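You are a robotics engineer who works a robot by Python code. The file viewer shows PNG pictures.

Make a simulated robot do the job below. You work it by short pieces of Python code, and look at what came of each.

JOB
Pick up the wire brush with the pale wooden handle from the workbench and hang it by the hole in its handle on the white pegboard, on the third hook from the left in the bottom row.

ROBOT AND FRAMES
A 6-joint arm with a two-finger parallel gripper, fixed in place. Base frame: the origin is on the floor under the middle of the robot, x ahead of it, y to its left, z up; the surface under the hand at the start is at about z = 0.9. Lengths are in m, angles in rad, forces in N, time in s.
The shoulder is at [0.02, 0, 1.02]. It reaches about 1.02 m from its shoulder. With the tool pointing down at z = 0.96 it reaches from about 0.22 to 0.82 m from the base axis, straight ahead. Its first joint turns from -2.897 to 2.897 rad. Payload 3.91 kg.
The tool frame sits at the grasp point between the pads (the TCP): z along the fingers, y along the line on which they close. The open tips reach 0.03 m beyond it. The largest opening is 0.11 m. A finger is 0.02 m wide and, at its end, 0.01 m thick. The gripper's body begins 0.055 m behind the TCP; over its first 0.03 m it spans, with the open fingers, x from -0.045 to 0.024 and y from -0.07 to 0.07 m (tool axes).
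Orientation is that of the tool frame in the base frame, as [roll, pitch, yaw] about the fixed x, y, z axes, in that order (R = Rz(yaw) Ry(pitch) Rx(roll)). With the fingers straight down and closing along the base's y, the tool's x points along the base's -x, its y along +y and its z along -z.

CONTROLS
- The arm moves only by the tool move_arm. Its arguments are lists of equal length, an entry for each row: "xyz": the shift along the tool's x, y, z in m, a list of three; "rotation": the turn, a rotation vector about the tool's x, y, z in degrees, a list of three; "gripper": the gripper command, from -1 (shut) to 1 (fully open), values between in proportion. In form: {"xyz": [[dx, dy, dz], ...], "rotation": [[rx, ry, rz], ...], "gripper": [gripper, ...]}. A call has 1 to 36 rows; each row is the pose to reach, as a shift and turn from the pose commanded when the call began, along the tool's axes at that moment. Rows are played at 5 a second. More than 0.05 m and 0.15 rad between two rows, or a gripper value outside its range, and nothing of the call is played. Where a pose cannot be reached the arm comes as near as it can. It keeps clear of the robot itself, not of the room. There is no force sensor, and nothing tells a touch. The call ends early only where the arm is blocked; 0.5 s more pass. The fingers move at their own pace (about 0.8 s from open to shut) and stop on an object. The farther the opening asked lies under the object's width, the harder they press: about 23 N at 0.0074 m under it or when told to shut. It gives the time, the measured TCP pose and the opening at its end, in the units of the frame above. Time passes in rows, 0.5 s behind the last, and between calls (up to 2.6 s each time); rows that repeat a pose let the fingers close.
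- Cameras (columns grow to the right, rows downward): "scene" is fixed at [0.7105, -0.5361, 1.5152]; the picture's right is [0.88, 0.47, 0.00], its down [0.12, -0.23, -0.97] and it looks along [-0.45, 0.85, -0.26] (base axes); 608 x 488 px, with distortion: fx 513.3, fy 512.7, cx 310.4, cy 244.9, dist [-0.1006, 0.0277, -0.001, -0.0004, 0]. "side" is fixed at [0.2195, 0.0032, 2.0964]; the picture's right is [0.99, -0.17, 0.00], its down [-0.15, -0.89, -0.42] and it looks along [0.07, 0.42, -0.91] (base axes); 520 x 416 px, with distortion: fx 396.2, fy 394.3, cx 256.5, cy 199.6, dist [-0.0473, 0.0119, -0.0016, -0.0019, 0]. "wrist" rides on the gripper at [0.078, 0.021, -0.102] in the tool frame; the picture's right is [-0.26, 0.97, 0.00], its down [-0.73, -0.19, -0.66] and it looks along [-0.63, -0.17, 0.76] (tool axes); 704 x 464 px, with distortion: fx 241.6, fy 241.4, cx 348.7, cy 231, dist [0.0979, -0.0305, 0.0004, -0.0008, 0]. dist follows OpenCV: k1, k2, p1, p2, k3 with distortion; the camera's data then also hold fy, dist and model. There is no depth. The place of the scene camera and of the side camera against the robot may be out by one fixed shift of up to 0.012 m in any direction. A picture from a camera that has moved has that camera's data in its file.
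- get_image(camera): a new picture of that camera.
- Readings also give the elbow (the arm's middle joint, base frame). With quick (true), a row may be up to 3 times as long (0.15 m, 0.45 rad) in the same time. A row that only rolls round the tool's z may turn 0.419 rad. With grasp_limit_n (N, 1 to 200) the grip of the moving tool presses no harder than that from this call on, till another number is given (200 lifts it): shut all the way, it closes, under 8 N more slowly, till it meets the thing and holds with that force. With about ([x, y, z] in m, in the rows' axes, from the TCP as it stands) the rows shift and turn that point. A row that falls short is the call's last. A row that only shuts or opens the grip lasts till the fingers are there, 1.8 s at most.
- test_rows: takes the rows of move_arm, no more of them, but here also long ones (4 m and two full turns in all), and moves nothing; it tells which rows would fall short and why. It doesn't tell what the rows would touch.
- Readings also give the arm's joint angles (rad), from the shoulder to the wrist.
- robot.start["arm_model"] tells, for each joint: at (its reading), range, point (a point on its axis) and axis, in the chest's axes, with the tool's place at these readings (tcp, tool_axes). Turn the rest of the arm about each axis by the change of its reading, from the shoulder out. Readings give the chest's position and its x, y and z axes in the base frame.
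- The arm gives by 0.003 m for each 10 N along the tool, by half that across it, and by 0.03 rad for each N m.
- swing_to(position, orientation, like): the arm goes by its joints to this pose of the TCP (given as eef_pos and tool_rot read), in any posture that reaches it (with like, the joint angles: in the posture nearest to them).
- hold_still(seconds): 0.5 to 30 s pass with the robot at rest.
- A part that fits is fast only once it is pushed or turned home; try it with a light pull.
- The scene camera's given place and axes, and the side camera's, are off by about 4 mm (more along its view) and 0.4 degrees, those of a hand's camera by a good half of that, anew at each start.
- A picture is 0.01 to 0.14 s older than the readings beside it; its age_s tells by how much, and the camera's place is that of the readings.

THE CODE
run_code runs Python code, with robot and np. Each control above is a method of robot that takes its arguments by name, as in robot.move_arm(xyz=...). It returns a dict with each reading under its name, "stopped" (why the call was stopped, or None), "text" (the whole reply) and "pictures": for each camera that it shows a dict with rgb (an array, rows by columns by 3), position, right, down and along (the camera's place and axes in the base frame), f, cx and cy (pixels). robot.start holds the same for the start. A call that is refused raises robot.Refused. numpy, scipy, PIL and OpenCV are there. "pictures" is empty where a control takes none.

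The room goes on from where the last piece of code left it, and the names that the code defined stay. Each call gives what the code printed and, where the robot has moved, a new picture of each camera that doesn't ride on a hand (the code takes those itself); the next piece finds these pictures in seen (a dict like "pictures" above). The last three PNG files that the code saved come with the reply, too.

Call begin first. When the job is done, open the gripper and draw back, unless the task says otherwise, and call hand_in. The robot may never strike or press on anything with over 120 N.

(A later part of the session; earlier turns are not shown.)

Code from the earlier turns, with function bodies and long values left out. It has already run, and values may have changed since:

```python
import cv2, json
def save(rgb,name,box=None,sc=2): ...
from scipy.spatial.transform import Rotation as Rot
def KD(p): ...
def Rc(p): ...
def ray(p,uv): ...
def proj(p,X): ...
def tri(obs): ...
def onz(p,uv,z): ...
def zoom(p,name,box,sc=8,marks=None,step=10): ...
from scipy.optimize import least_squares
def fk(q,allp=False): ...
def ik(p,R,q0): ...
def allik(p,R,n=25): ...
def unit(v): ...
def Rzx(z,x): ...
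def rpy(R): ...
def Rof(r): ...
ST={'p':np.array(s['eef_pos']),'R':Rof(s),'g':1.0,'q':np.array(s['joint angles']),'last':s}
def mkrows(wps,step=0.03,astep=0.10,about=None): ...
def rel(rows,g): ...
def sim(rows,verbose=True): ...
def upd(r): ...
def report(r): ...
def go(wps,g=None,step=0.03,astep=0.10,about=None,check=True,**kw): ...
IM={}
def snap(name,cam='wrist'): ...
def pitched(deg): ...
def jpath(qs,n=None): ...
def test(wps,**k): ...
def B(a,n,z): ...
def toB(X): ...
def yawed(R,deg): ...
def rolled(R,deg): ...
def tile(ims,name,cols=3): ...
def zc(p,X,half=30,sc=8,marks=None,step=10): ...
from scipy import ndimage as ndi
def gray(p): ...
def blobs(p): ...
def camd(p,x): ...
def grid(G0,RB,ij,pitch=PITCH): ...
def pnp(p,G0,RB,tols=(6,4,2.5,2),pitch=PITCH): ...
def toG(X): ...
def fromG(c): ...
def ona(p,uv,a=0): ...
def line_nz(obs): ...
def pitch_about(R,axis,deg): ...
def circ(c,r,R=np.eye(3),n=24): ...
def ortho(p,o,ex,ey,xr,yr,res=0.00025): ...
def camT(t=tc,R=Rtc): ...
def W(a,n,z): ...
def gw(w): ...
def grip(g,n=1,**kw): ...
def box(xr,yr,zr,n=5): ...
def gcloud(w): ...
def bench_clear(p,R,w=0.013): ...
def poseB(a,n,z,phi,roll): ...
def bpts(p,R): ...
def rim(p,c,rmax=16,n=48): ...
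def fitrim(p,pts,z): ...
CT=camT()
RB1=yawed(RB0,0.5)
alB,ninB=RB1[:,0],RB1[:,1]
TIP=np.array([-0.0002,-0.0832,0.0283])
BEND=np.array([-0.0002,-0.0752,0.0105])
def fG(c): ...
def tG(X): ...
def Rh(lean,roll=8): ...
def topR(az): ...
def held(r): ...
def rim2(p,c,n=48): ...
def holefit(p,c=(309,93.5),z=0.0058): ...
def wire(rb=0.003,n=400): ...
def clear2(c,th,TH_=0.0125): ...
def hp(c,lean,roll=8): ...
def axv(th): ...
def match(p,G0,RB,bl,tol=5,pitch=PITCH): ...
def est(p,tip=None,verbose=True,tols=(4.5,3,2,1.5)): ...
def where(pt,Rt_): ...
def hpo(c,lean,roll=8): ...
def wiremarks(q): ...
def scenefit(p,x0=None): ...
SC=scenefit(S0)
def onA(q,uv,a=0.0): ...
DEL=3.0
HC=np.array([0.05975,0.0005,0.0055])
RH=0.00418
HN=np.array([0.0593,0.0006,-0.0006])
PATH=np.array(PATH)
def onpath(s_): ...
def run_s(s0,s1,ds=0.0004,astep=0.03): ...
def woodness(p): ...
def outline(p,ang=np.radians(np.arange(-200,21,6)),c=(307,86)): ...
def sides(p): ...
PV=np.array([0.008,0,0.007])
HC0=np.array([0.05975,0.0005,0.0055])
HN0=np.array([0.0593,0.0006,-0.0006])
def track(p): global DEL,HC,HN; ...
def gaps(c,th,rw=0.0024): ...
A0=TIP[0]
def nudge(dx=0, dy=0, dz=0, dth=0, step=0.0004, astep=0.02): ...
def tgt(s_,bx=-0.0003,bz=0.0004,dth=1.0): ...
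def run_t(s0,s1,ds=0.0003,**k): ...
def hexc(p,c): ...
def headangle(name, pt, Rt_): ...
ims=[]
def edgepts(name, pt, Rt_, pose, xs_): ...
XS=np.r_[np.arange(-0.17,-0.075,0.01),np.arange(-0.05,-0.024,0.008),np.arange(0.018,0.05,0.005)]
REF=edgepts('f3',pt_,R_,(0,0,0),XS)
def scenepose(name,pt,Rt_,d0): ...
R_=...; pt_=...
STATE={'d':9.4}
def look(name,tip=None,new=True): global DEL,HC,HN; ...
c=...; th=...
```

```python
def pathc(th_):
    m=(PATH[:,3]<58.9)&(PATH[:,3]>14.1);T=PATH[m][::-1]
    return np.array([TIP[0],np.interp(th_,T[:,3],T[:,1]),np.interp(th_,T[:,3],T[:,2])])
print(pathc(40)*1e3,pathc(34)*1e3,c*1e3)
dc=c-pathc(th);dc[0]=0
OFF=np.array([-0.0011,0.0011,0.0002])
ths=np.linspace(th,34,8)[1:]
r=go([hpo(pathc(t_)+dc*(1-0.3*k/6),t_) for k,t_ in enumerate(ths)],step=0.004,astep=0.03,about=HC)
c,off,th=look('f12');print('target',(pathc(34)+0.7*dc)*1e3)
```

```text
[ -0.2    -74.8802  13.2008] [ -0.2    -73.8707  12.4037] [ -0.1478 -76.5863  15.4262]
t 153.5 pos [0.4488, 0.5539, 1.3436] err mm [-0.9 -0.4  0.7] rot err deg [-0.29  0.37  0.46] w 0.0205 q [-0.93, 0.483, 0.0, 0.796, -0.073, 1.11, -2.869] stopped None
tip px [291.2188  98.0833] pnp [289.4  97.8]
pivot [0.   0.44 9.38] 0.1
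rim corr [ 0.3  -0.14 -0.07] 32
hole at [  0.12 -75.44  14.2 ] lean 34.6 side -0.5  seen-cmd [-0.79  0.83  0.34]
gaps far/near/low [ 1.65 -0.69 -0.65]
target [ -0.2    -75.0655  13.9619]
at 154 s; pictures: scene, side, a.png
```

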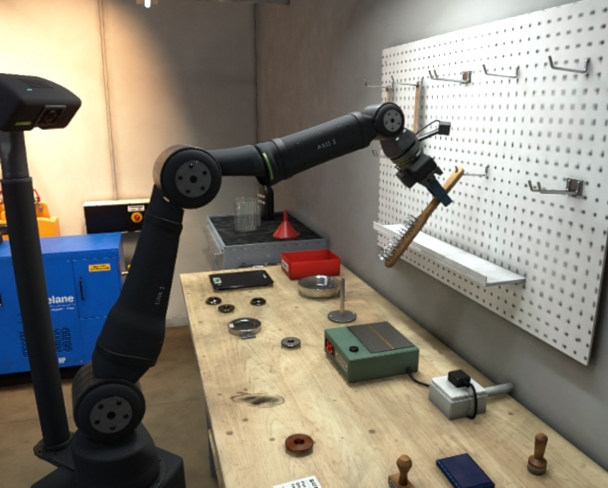

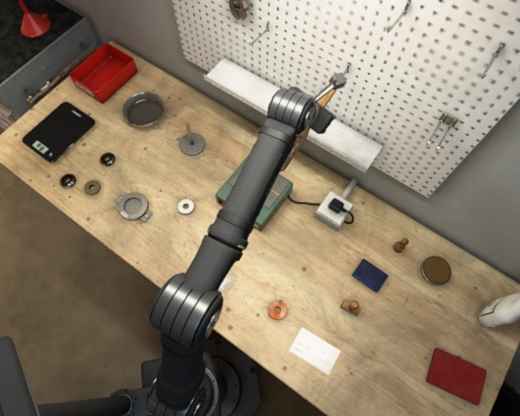

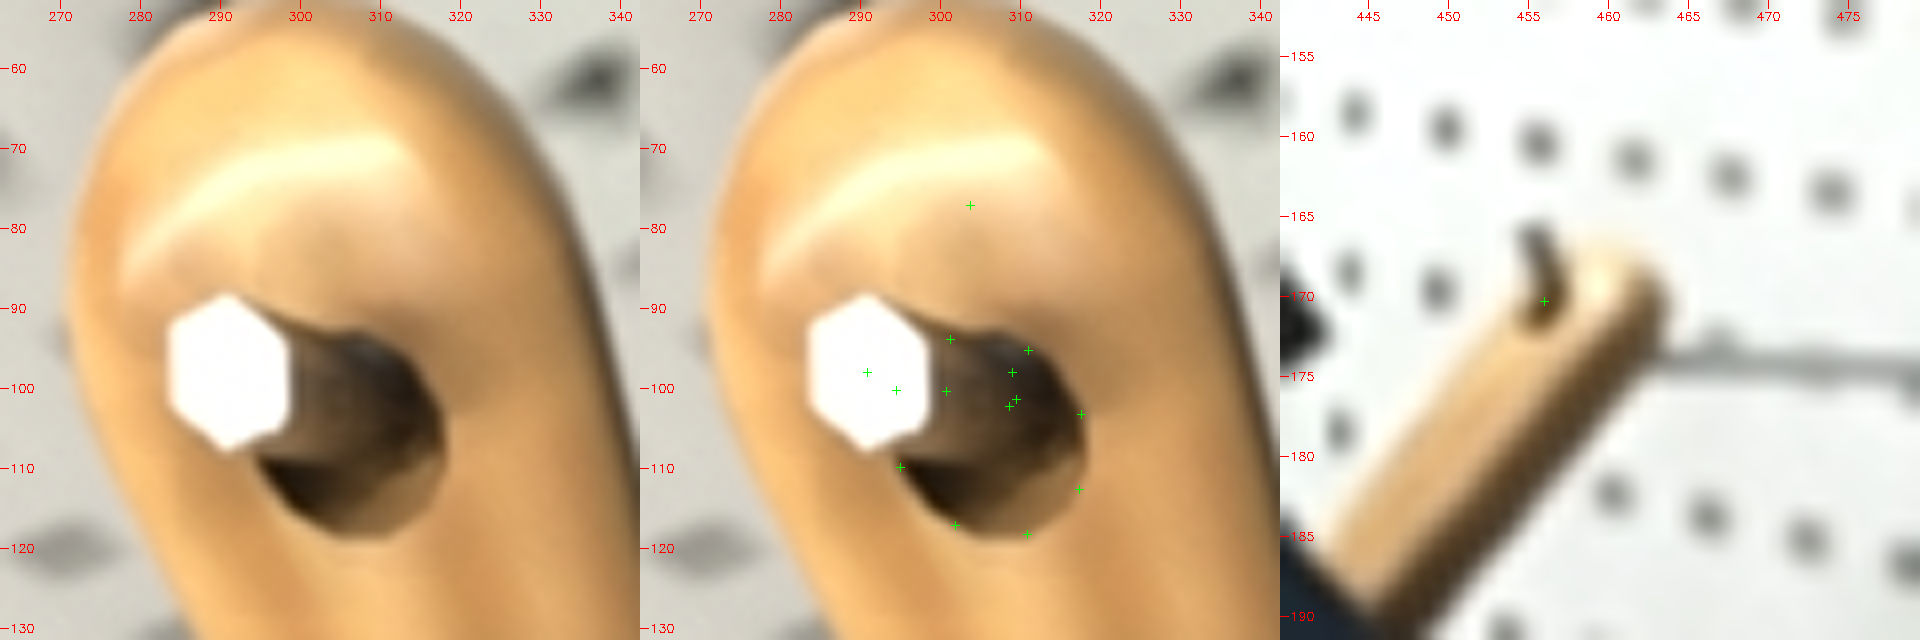

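```python
dc=c-pathc(th);dc[0]=0;print(dc*1e3)
ths=np.linspace(34,27,8)[1:]
r=go([hpo(pathc(t_)+dc*(0.85-0.3*k/6),t_) for k,t_ in enumerate(ths)],step=0.004,astep=0.03,about=HC)
c,off,th=look('f13');print('target',(pathc(27)+0.55*dc)*1e3)
```

```text
[ 0.     -1.4646  1.7309]
t 155.3 pos [0.4547, 0.5594, 1.3367] err mm [-0.3 -0.2  0.1] rot err deg [-0.01  0.08  0.06] w 0.0205 q [-0.934, 0.443, 0.0, 0.916, -0.106, 0.904, -2.843] stopped None
tip px [286.0955  94.0843] pnp [284.4  93.5]
pivot [ 0.    0.33 10.17] 0.18
rim corr [ 0.4  -0.11 -0.09] 33
hole at [  0.35 -73.69  12.98] lean 26.5 side -0.2  seen-cmd [-0.6   1.26  0.23]
gaps far/near/low [ 1.56 -0.64 -0.66]
target [ -0.2    -73.2081  12.4806]
at 155 s; pictures: scene, side, a.png
```

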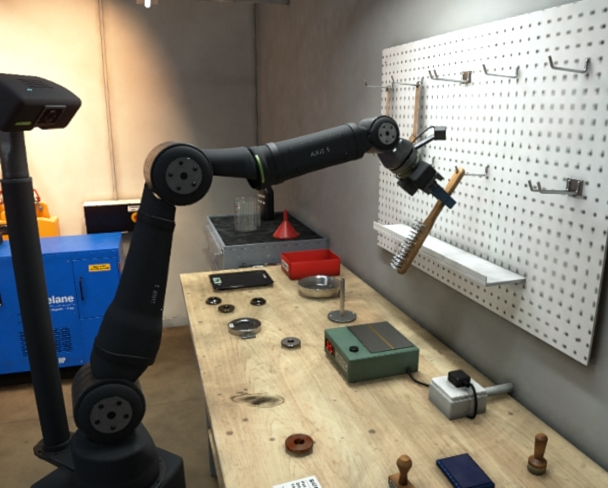

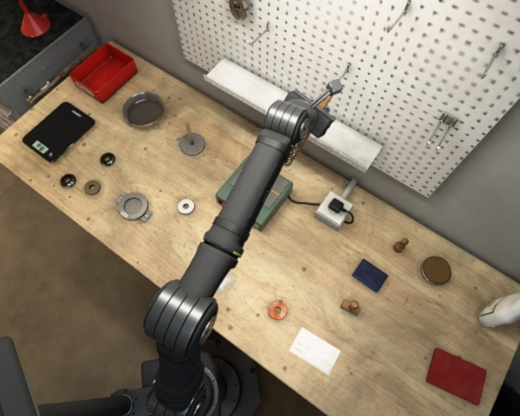

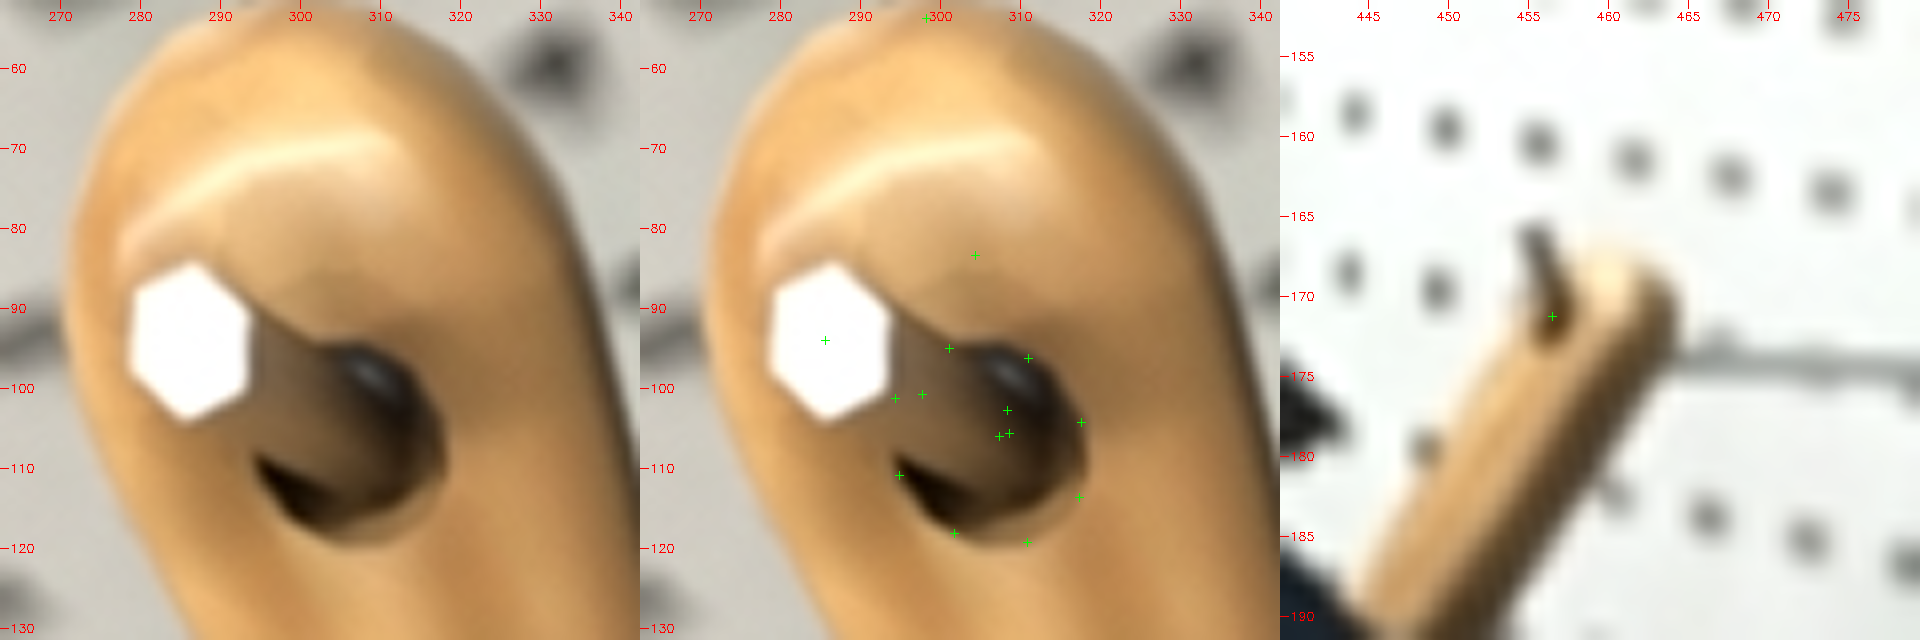

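```python
dc=c-pathc(th);dc[0]=0;print(dc*1e3)
OFF=np.array([-0.0008,0.0011,0.0002])
ths=np.linspace(26.5,18,9)[1:]
r=go([hpo(pathc(t_)+dc*(0.9-0.45*k/7),t_) for k,t_ in enumerate(ths)],step=0.004,astep=0.03,about=HC)
c,off,th=look('f14');print('target',(pathc(18)+0.45*dc)*1e3)
```

```text
[ 0.     -1.3927  1.4875]
t 157.3 pos [0.4626, 0.5669, 1.3317] err mm [ 0.7 -0.   1.2] rot err deg [-0.13 -0.24  0.04] w 0.0205 q [-0.937, 0.419, 0.0, 1.025, -0.162, 0.679, -2.803] stopped None
tip px [281.9775  89.073 ] pnp [280.1  87.7]
pivot [ 0.    0.53 10.16] 0.18
rim corr [ 0.41 -0.14 -0.1 ] 34
hole at [  0.18 -70.74  12.04] lean 18.2 side -0.1  seen-cmd [-0.39  1.12  0.99]
gaps far/near/low [ 1.8   0.62 -0.72]
target [ -0.2    -70.8728  11.2967]
at 157 s; pictures: scene, side, a.png
```

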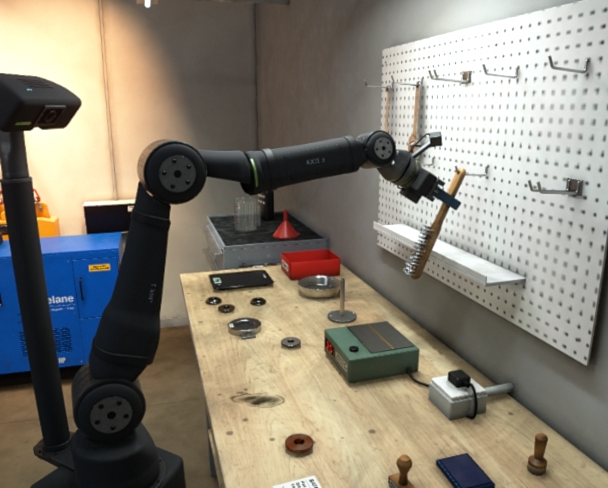

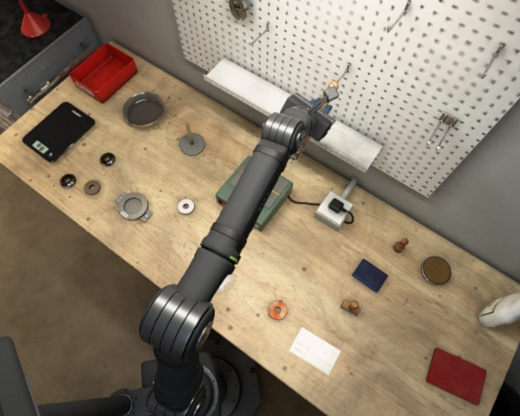

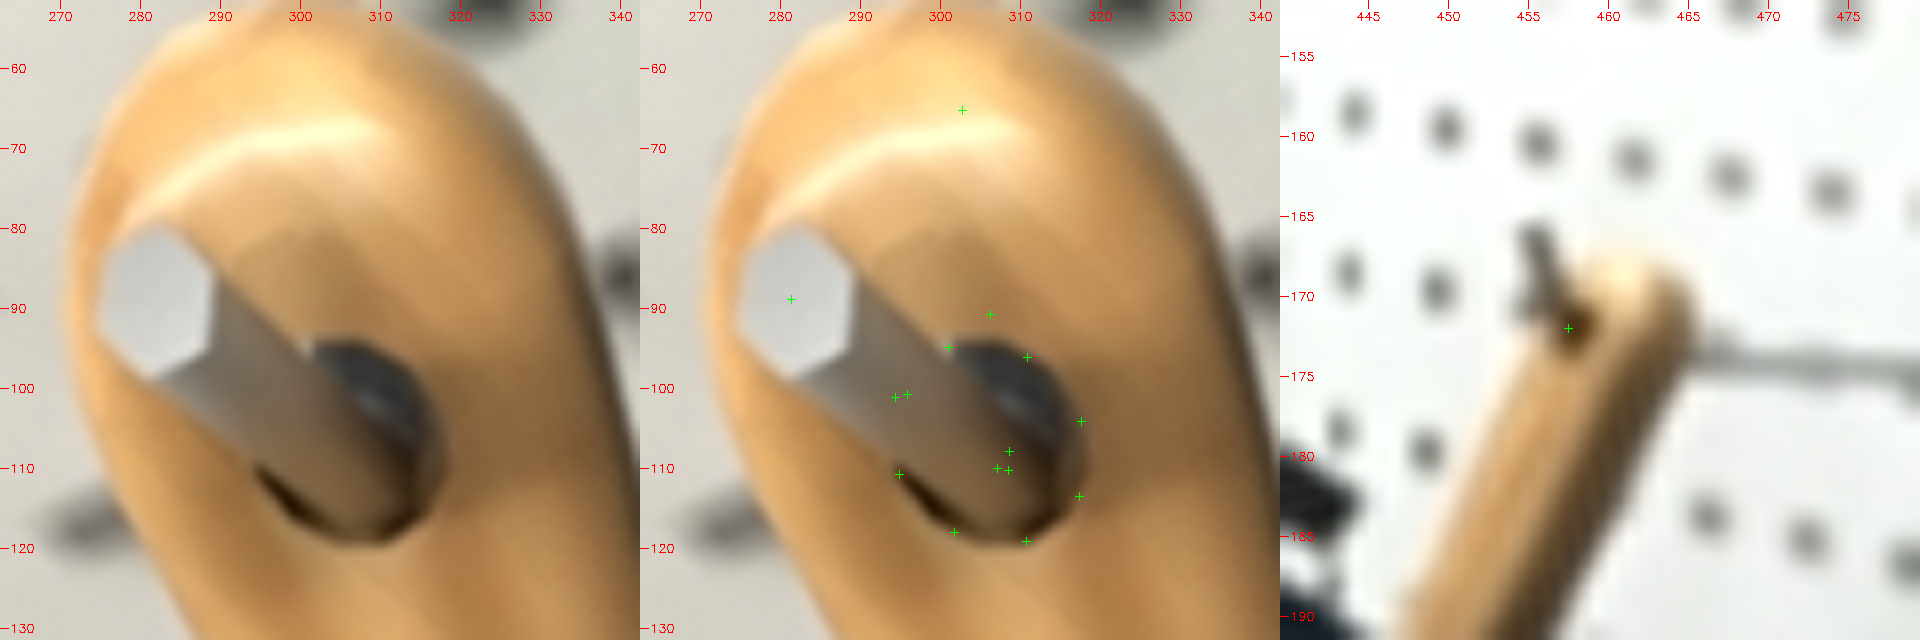

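```python
LIP=np.array([-0.0974,-0.1745])
def lipgap(p_,R_):
    Rp=Rot.from_rotvec([0,np.radians(STATE['d']),0]).as_matrix()
    P=np.c_[XS,np.zeros_like(XS),REF+0.0005];P=((P-PV)@Rp.T+PV)@R_.T+p_;P=tG(P)
    return LIP[0]-np.interp(LIP[1],P[:,2],P[:,1])
def hpo2(c_,lean,roll):
    return hp(np.array(c_)-OFF,lean,roll)
OFF=np.array([-0.0005,0.0011,0.0006])
for n_,th_ in ((-0.069,14),(-0.066,14),(-0.062,14),(-0.058,14),(-0.062,13),(-0.069,10)):
    print(n_,th_,round(lipgap(*hp([0,n_,0.0105],th_,0))*1e3,1))
wp=[hpo2([A0,-0.0705+0.0022*k/5,0.0113-0.0006*k/5],18-4*k/5,8-3*k/5) for k in range(1,6)]
wp+=[hpo2([A0,-0.0683+0.0025*k/5,0.0107-0.0002*k/5],14,5-5*k/5) for k in range(1,6)]
t=test(wp)
if 'every' in t:
    r=go(wp,step=0.004,astep=0.03,about=HC)
    c,off,th=look('f15')
    q,pt,Rt_=est(IM['f15'],verbose=False);print('lip gap',lipgap(pt,Rt_))
```

```text
-0.069 14 14.5
-0.066 14 11.5
-0.062 14 7.5
-0.058 14 3.5
-0.062 13 4.1
-0.069 10 1.1
sim: n 10 max dq 0.02 err 0.0000 q [-0.93  0.42  0.    1.06 -0.24  0.58 -2.87]
every row is in reach
t 159.6 pos [0.4724, 0.5664, 1.3265] err mm [-1.  -1.  -0.5] rot err deg [ 0.16 -0.1   0.3 ] w 0.0205 q [-0.934, 0.419, 0.0, 1.068, -0.243, 0.571, -2.871] stopped None
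tip px None pnp [283.4  83.4]
pivot [ 0.   -0.32  9.83] 0.18
rim corr [ 0.16 -0.07 -0.04] 32
hole at [ -0.28 -67.46  10.37] lean 14.0 side -0.4  seen-cmd [-0.65 -0.34  0.57]
gaps far/near/low [0.81 2.4  0.34]
lip gap 0.012539330695414172
at 160 s; pictures: scene, side, a.png
```

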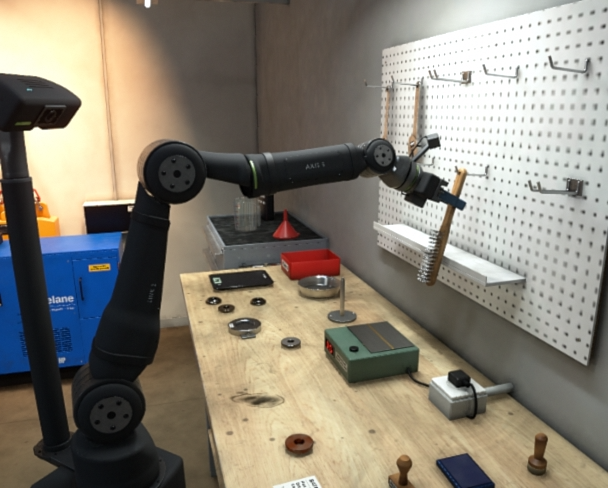

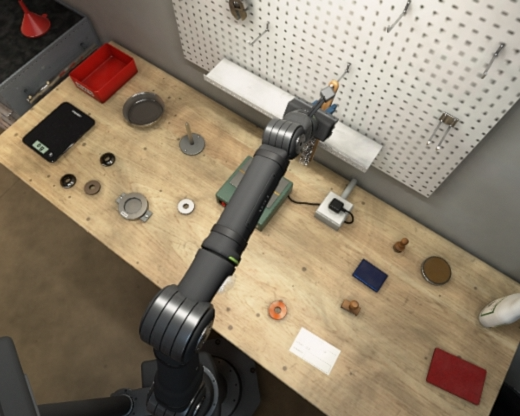

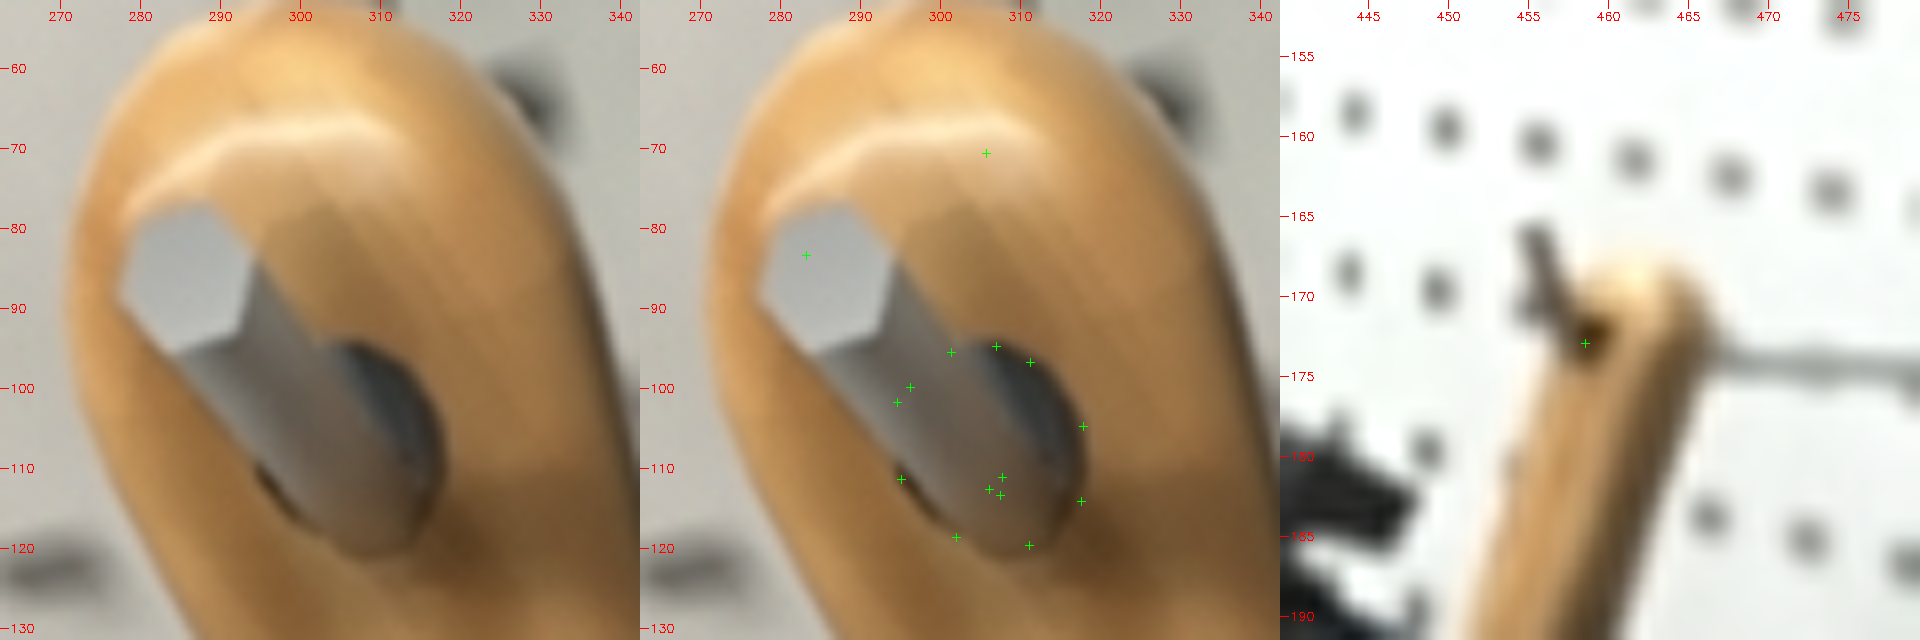

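```python
OFF=np.array([-0.0004,0.0003,0.0006])
wp=[hpo2([A0,-0.066+0.0055*k/7,0.0105-0.0004*k/7],14-1.0*k/7,0) for k in range(1,8)]
t=test(wp)
if 'every' in t:
    r=go(wp,step=0.004,astep=0.03,about=HC)
    c,off,th=look('f16')
    q,pt,Rt_=est(IM['f16'],verbose=False);print('lip gap',lipgap(pt,Rt_))
    zoom(IM['f16s'],'b.png',(380,140,520,300),6,step=20)
    save(IM['f16']['rgb'],'c.png',sc=2)
```

```text
sim: n 7 max dq 0.01 err 0.0000 q [-0.93  0.44  0.    1.05 -0.26  0.55 -2.86]
every row is in reach
t 161.3 pos [0.4785, 0.5723, 1.327] err mm [-0.2 -0.6  0.9] rot err deg [-0.14  0.02  0.15] w 0.0205 q [-0.932, 0.433, 0.0, 1.056, -0.253, 0.555, -2.862] stopped None
tip px None pnp [283.9 100.3]
pivot [0.   0.2  9.53] 0.29
rim corr [ 0.42  0.01 -0.09] 29
hole at [ -0.21 -60.26  10.56] lean 13.5 side -0.3  seen-cmd [-0.5  -0.07  1.01]
gaps far/near/low [ 1.44  3.66 -0.18]
lip gap 0.0037902942613031315
at 161 s; pictures: scene, side, a.png, b.png, c.png
```

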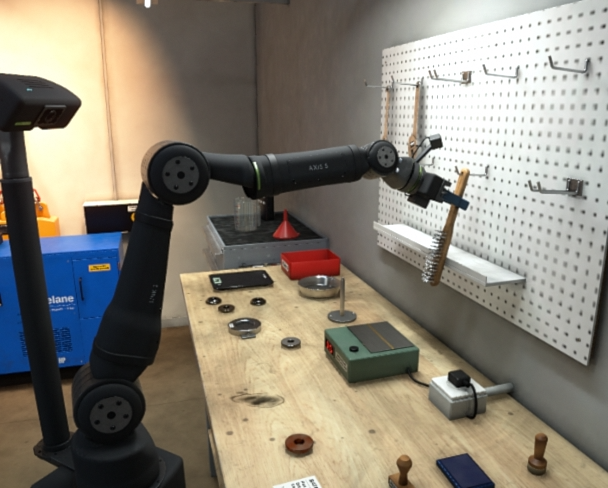

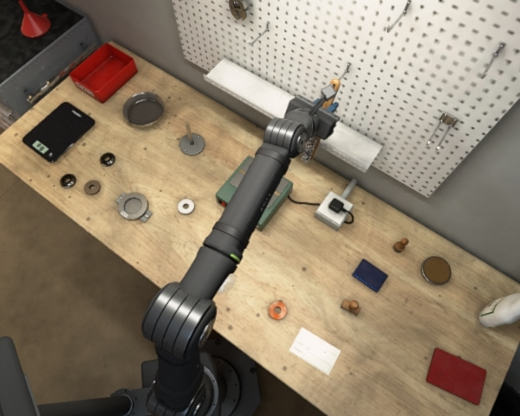

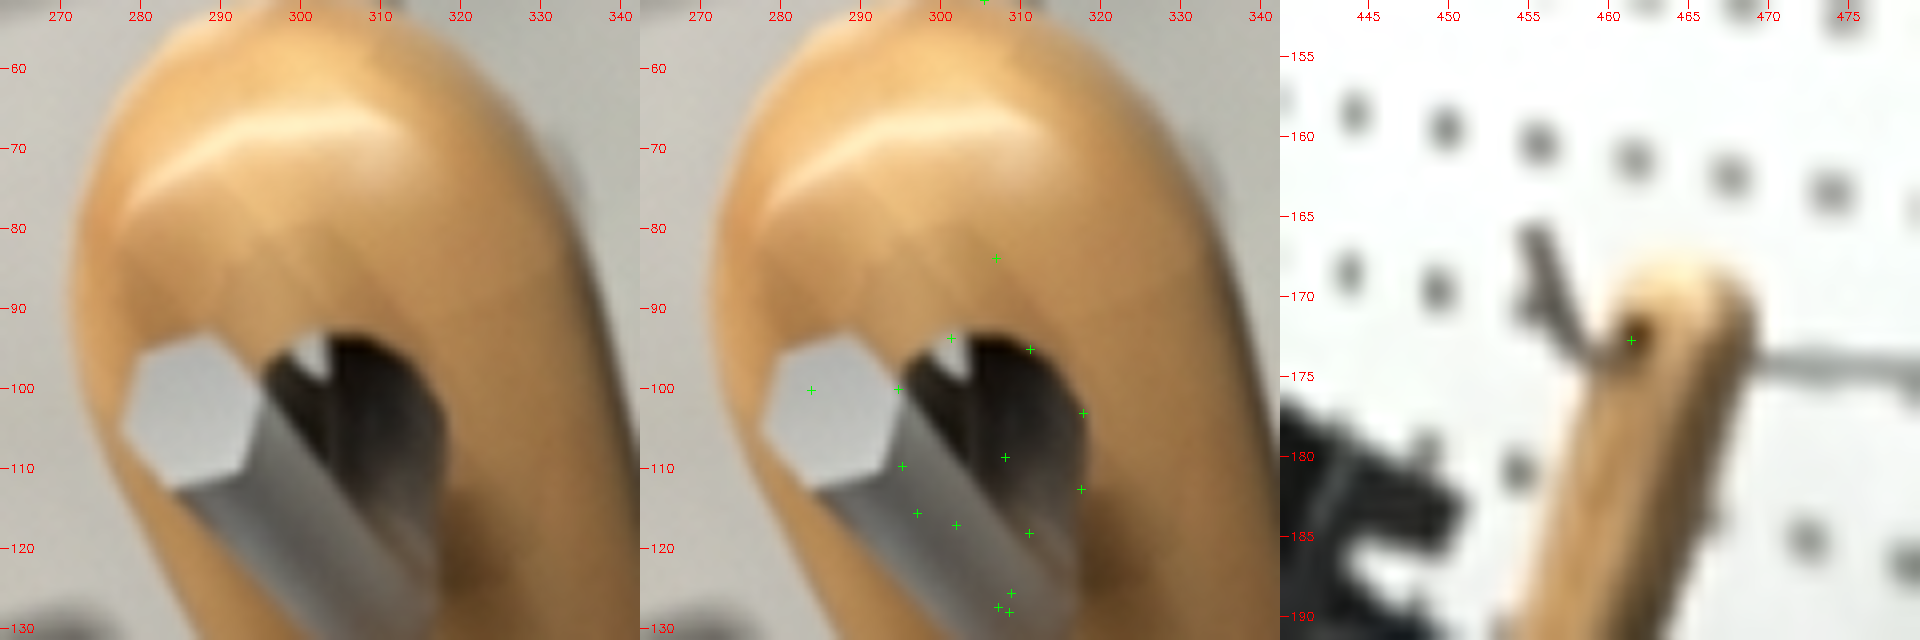

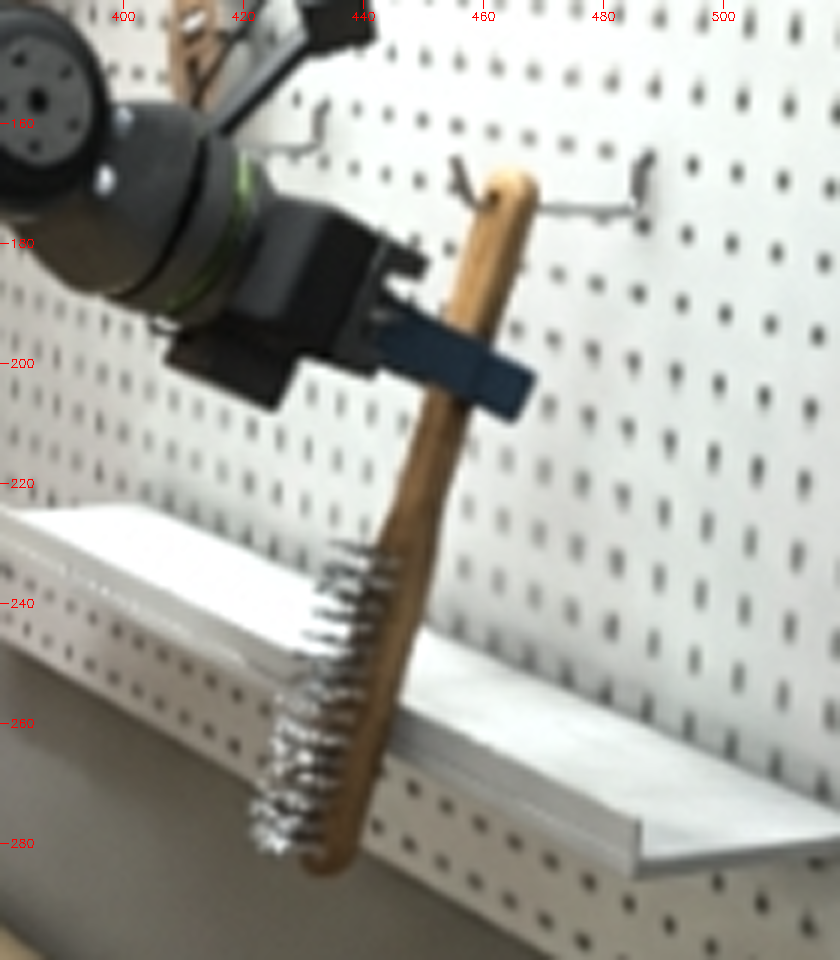

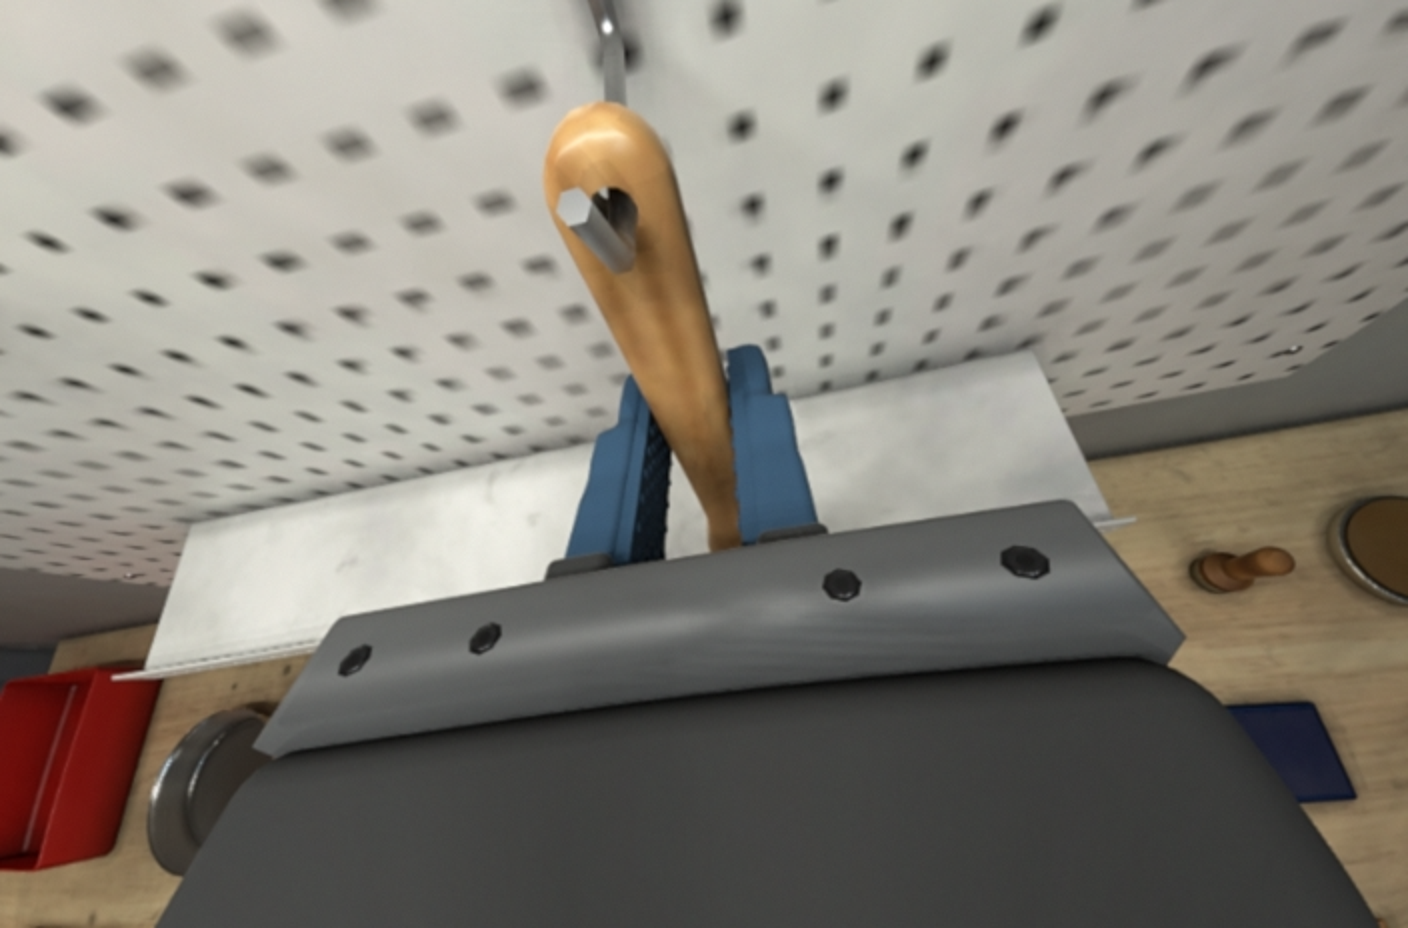

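```python
r=nudge(-1.2,0,0,-0.6)
r=grip(gw(0.0245),2)
r=grip(gw(0.05),4)
r=robot.hold_still(seconds=2);upd(r)
p=snap('r1');ps=snap('r1s','scene')
zoom(ps,'b.png',(380,140,520,300),6,step=20)
save(p['rgb'],'c.png',sc=2)
```

```text
t 162.2 pos [0.4784, 0.5716, 1.3265] err mm [-0.5 -1.5  1.8] rot err deg [-0.1  -0.23 -0.05] w 0.0205 q [-0.934, 0.431, 0.0, 1.068, -0.276, 0.532, -2.841] stopped None
t 163.4 pos [0.4769, 0.5722, 1.3253] err mm [-2.  -0.9  0.6] rot err deg [-0.05 -0.18 -0.07] w 0.0243 q [-0.935, 0.433, 0.0, 1.068, -0.281, 0.531, -2.834] stopped None
t 164.8 pos [0.4769, 0.5722, 1.3254] err mm [-2.  -0.9  0.7] rot err deg [-0.05 -0.18 -0.07] w 0.0505 q [-0.935, 0.433, 0.0, 1.068, -0.281, 0.531, -2.834] stopped None
at 167 s; pictures: scene, side, b.png, c.png
```

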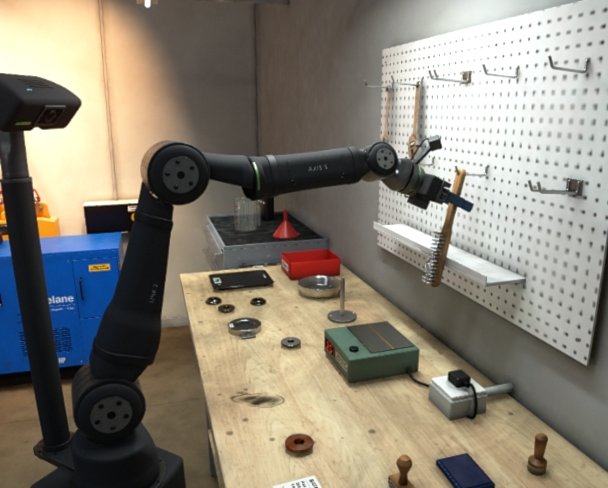

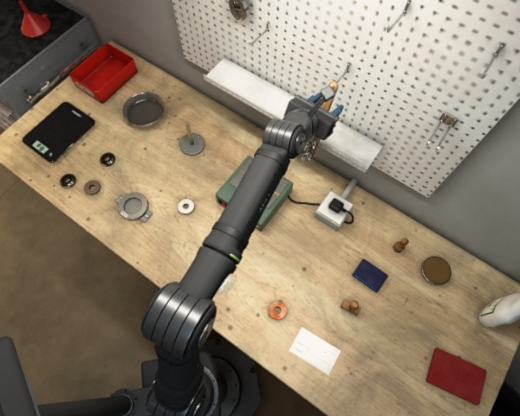

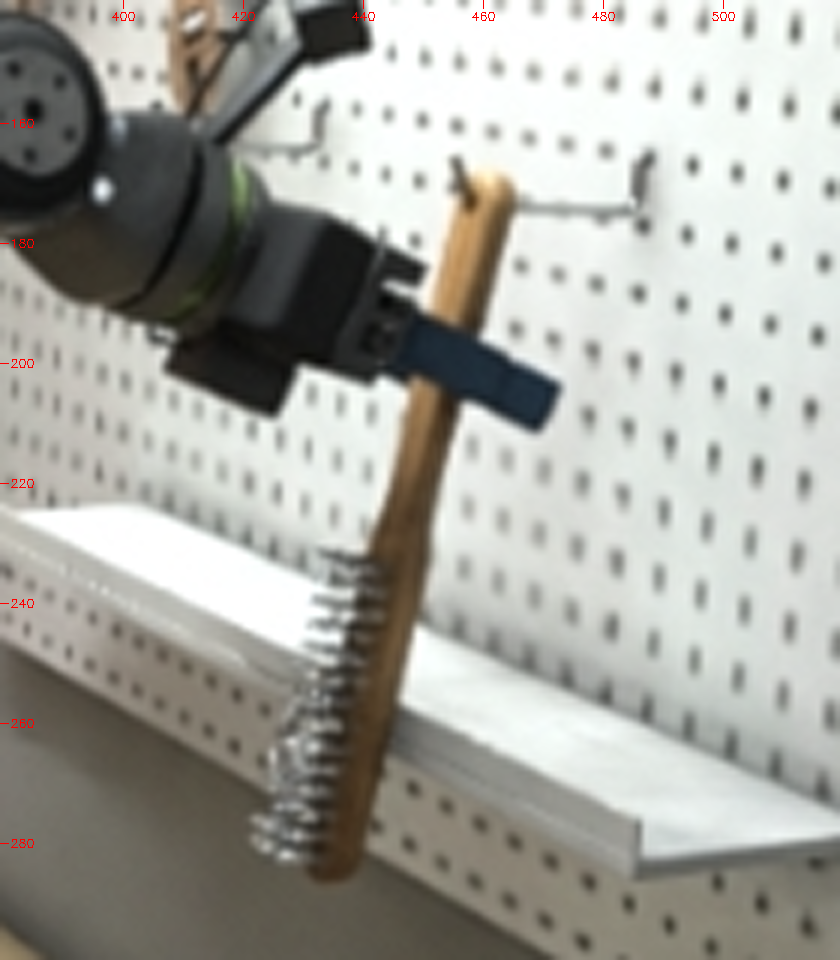

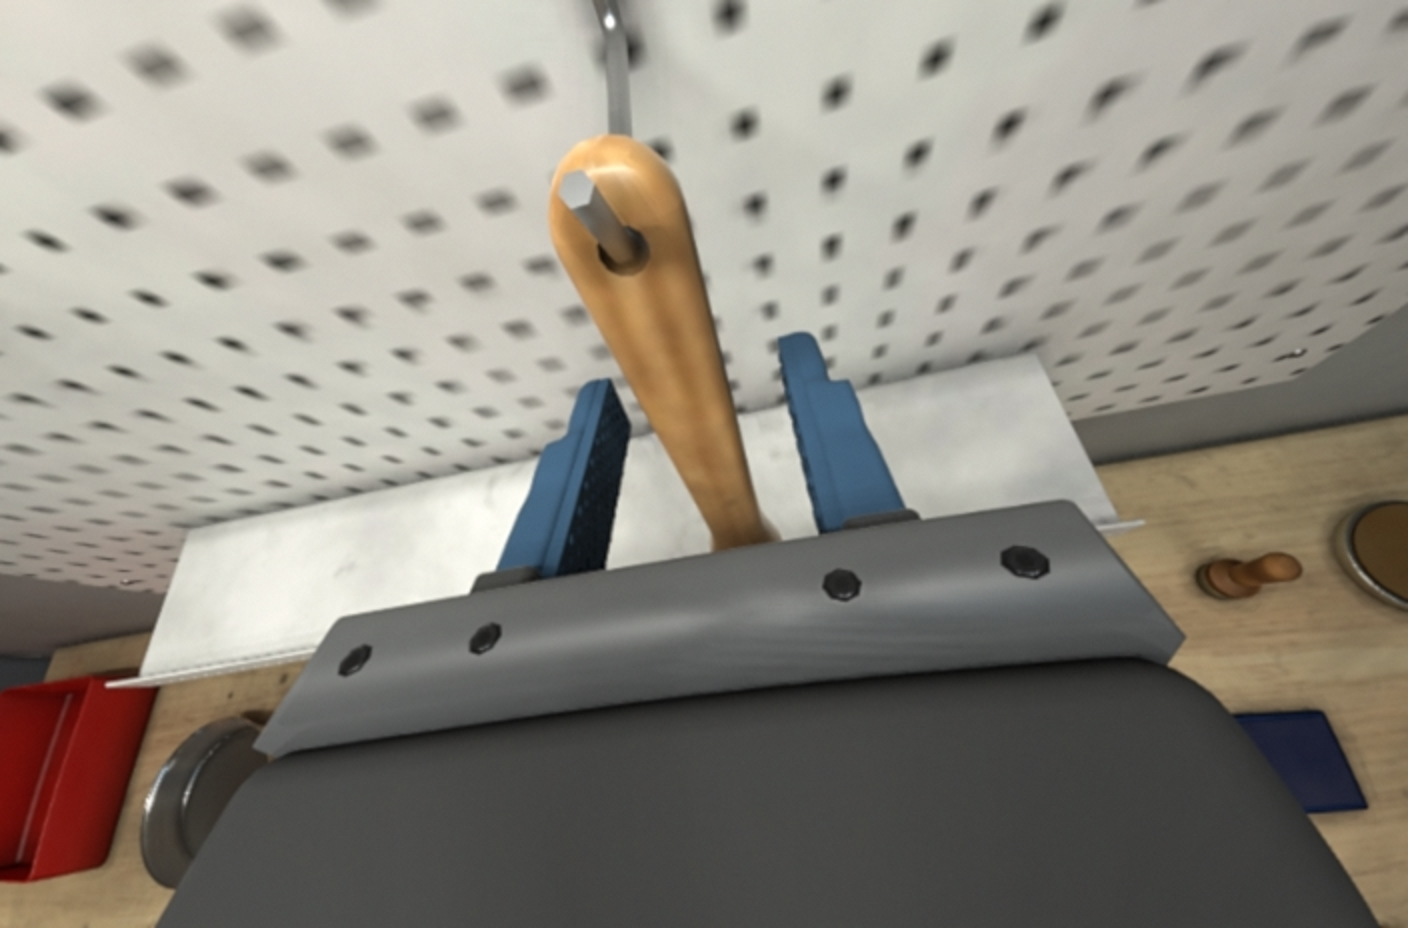

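```python
p0,R0=ST['p'].copy(),ST['R'].copy()
wp=[(p0-0.06*R0[:,2],R0),(p0-0.06*R0[:,2]-0.09*ninB,R0)]
t=test(wp)
if 'every' in t:
    r=go(wp[:1],g=gw(0.07),step=0.012)
    r=go(wp[1:],g=1.0,step=0.02)
    pa=snap('z1s','scene')
    r=robot.hold_still(seconds=15);upd(r);report(r)
    pb=snap('z2s','scene');p=snap('z2')
    tile([zoom(x_,None,(400,140,520,300),6,step=20) for x_ in(pa,pb)],'a.png',2)
    save(p['rgb'],'b.png',sc=2)
    zoom(pb,'c.png',(355,40,608,300),4.5,step=20)
```

```text
sim: n 6 max dq 0.09 err 0.0000 q [-0.99  0.09  0.    1.41 -0.36  0.54 -2.75]
every row is in reach
t 168.4 pos [0.4401, 0.5348, 1.3503] err mm [-0.4  0.1  0. ] rot err deg [-0.05 -0.18 -0.07] w 0.0705 q [-0.951, 0.3, 0.0, 1.176, -0.293, 0.559, -2.82] stopped None
t 169.8 pos [0.3763, 0.4704, 1.3518] err mm [-0.5 -0.8  1.5] rot err deg [ 0.03 -0.26 -0.07] w 0.1098 q [-0.99, 0.084, 0.0, 1.421, -0.374, 0.543, -2.733] stopped None
t 184.8 pos [0.3767, 0.4708, 1.3515] err mm [-0.1 -0.4  1.2] rot err deg [-0.05 -0.18 -0.07] w 0.1098 q [-0.99, 0.086, 0.0, 1.419, -0.37, 0.545, -2.735] stopped None
at 185 s; pictures: scene, side, a.png, b.png, c.png
```

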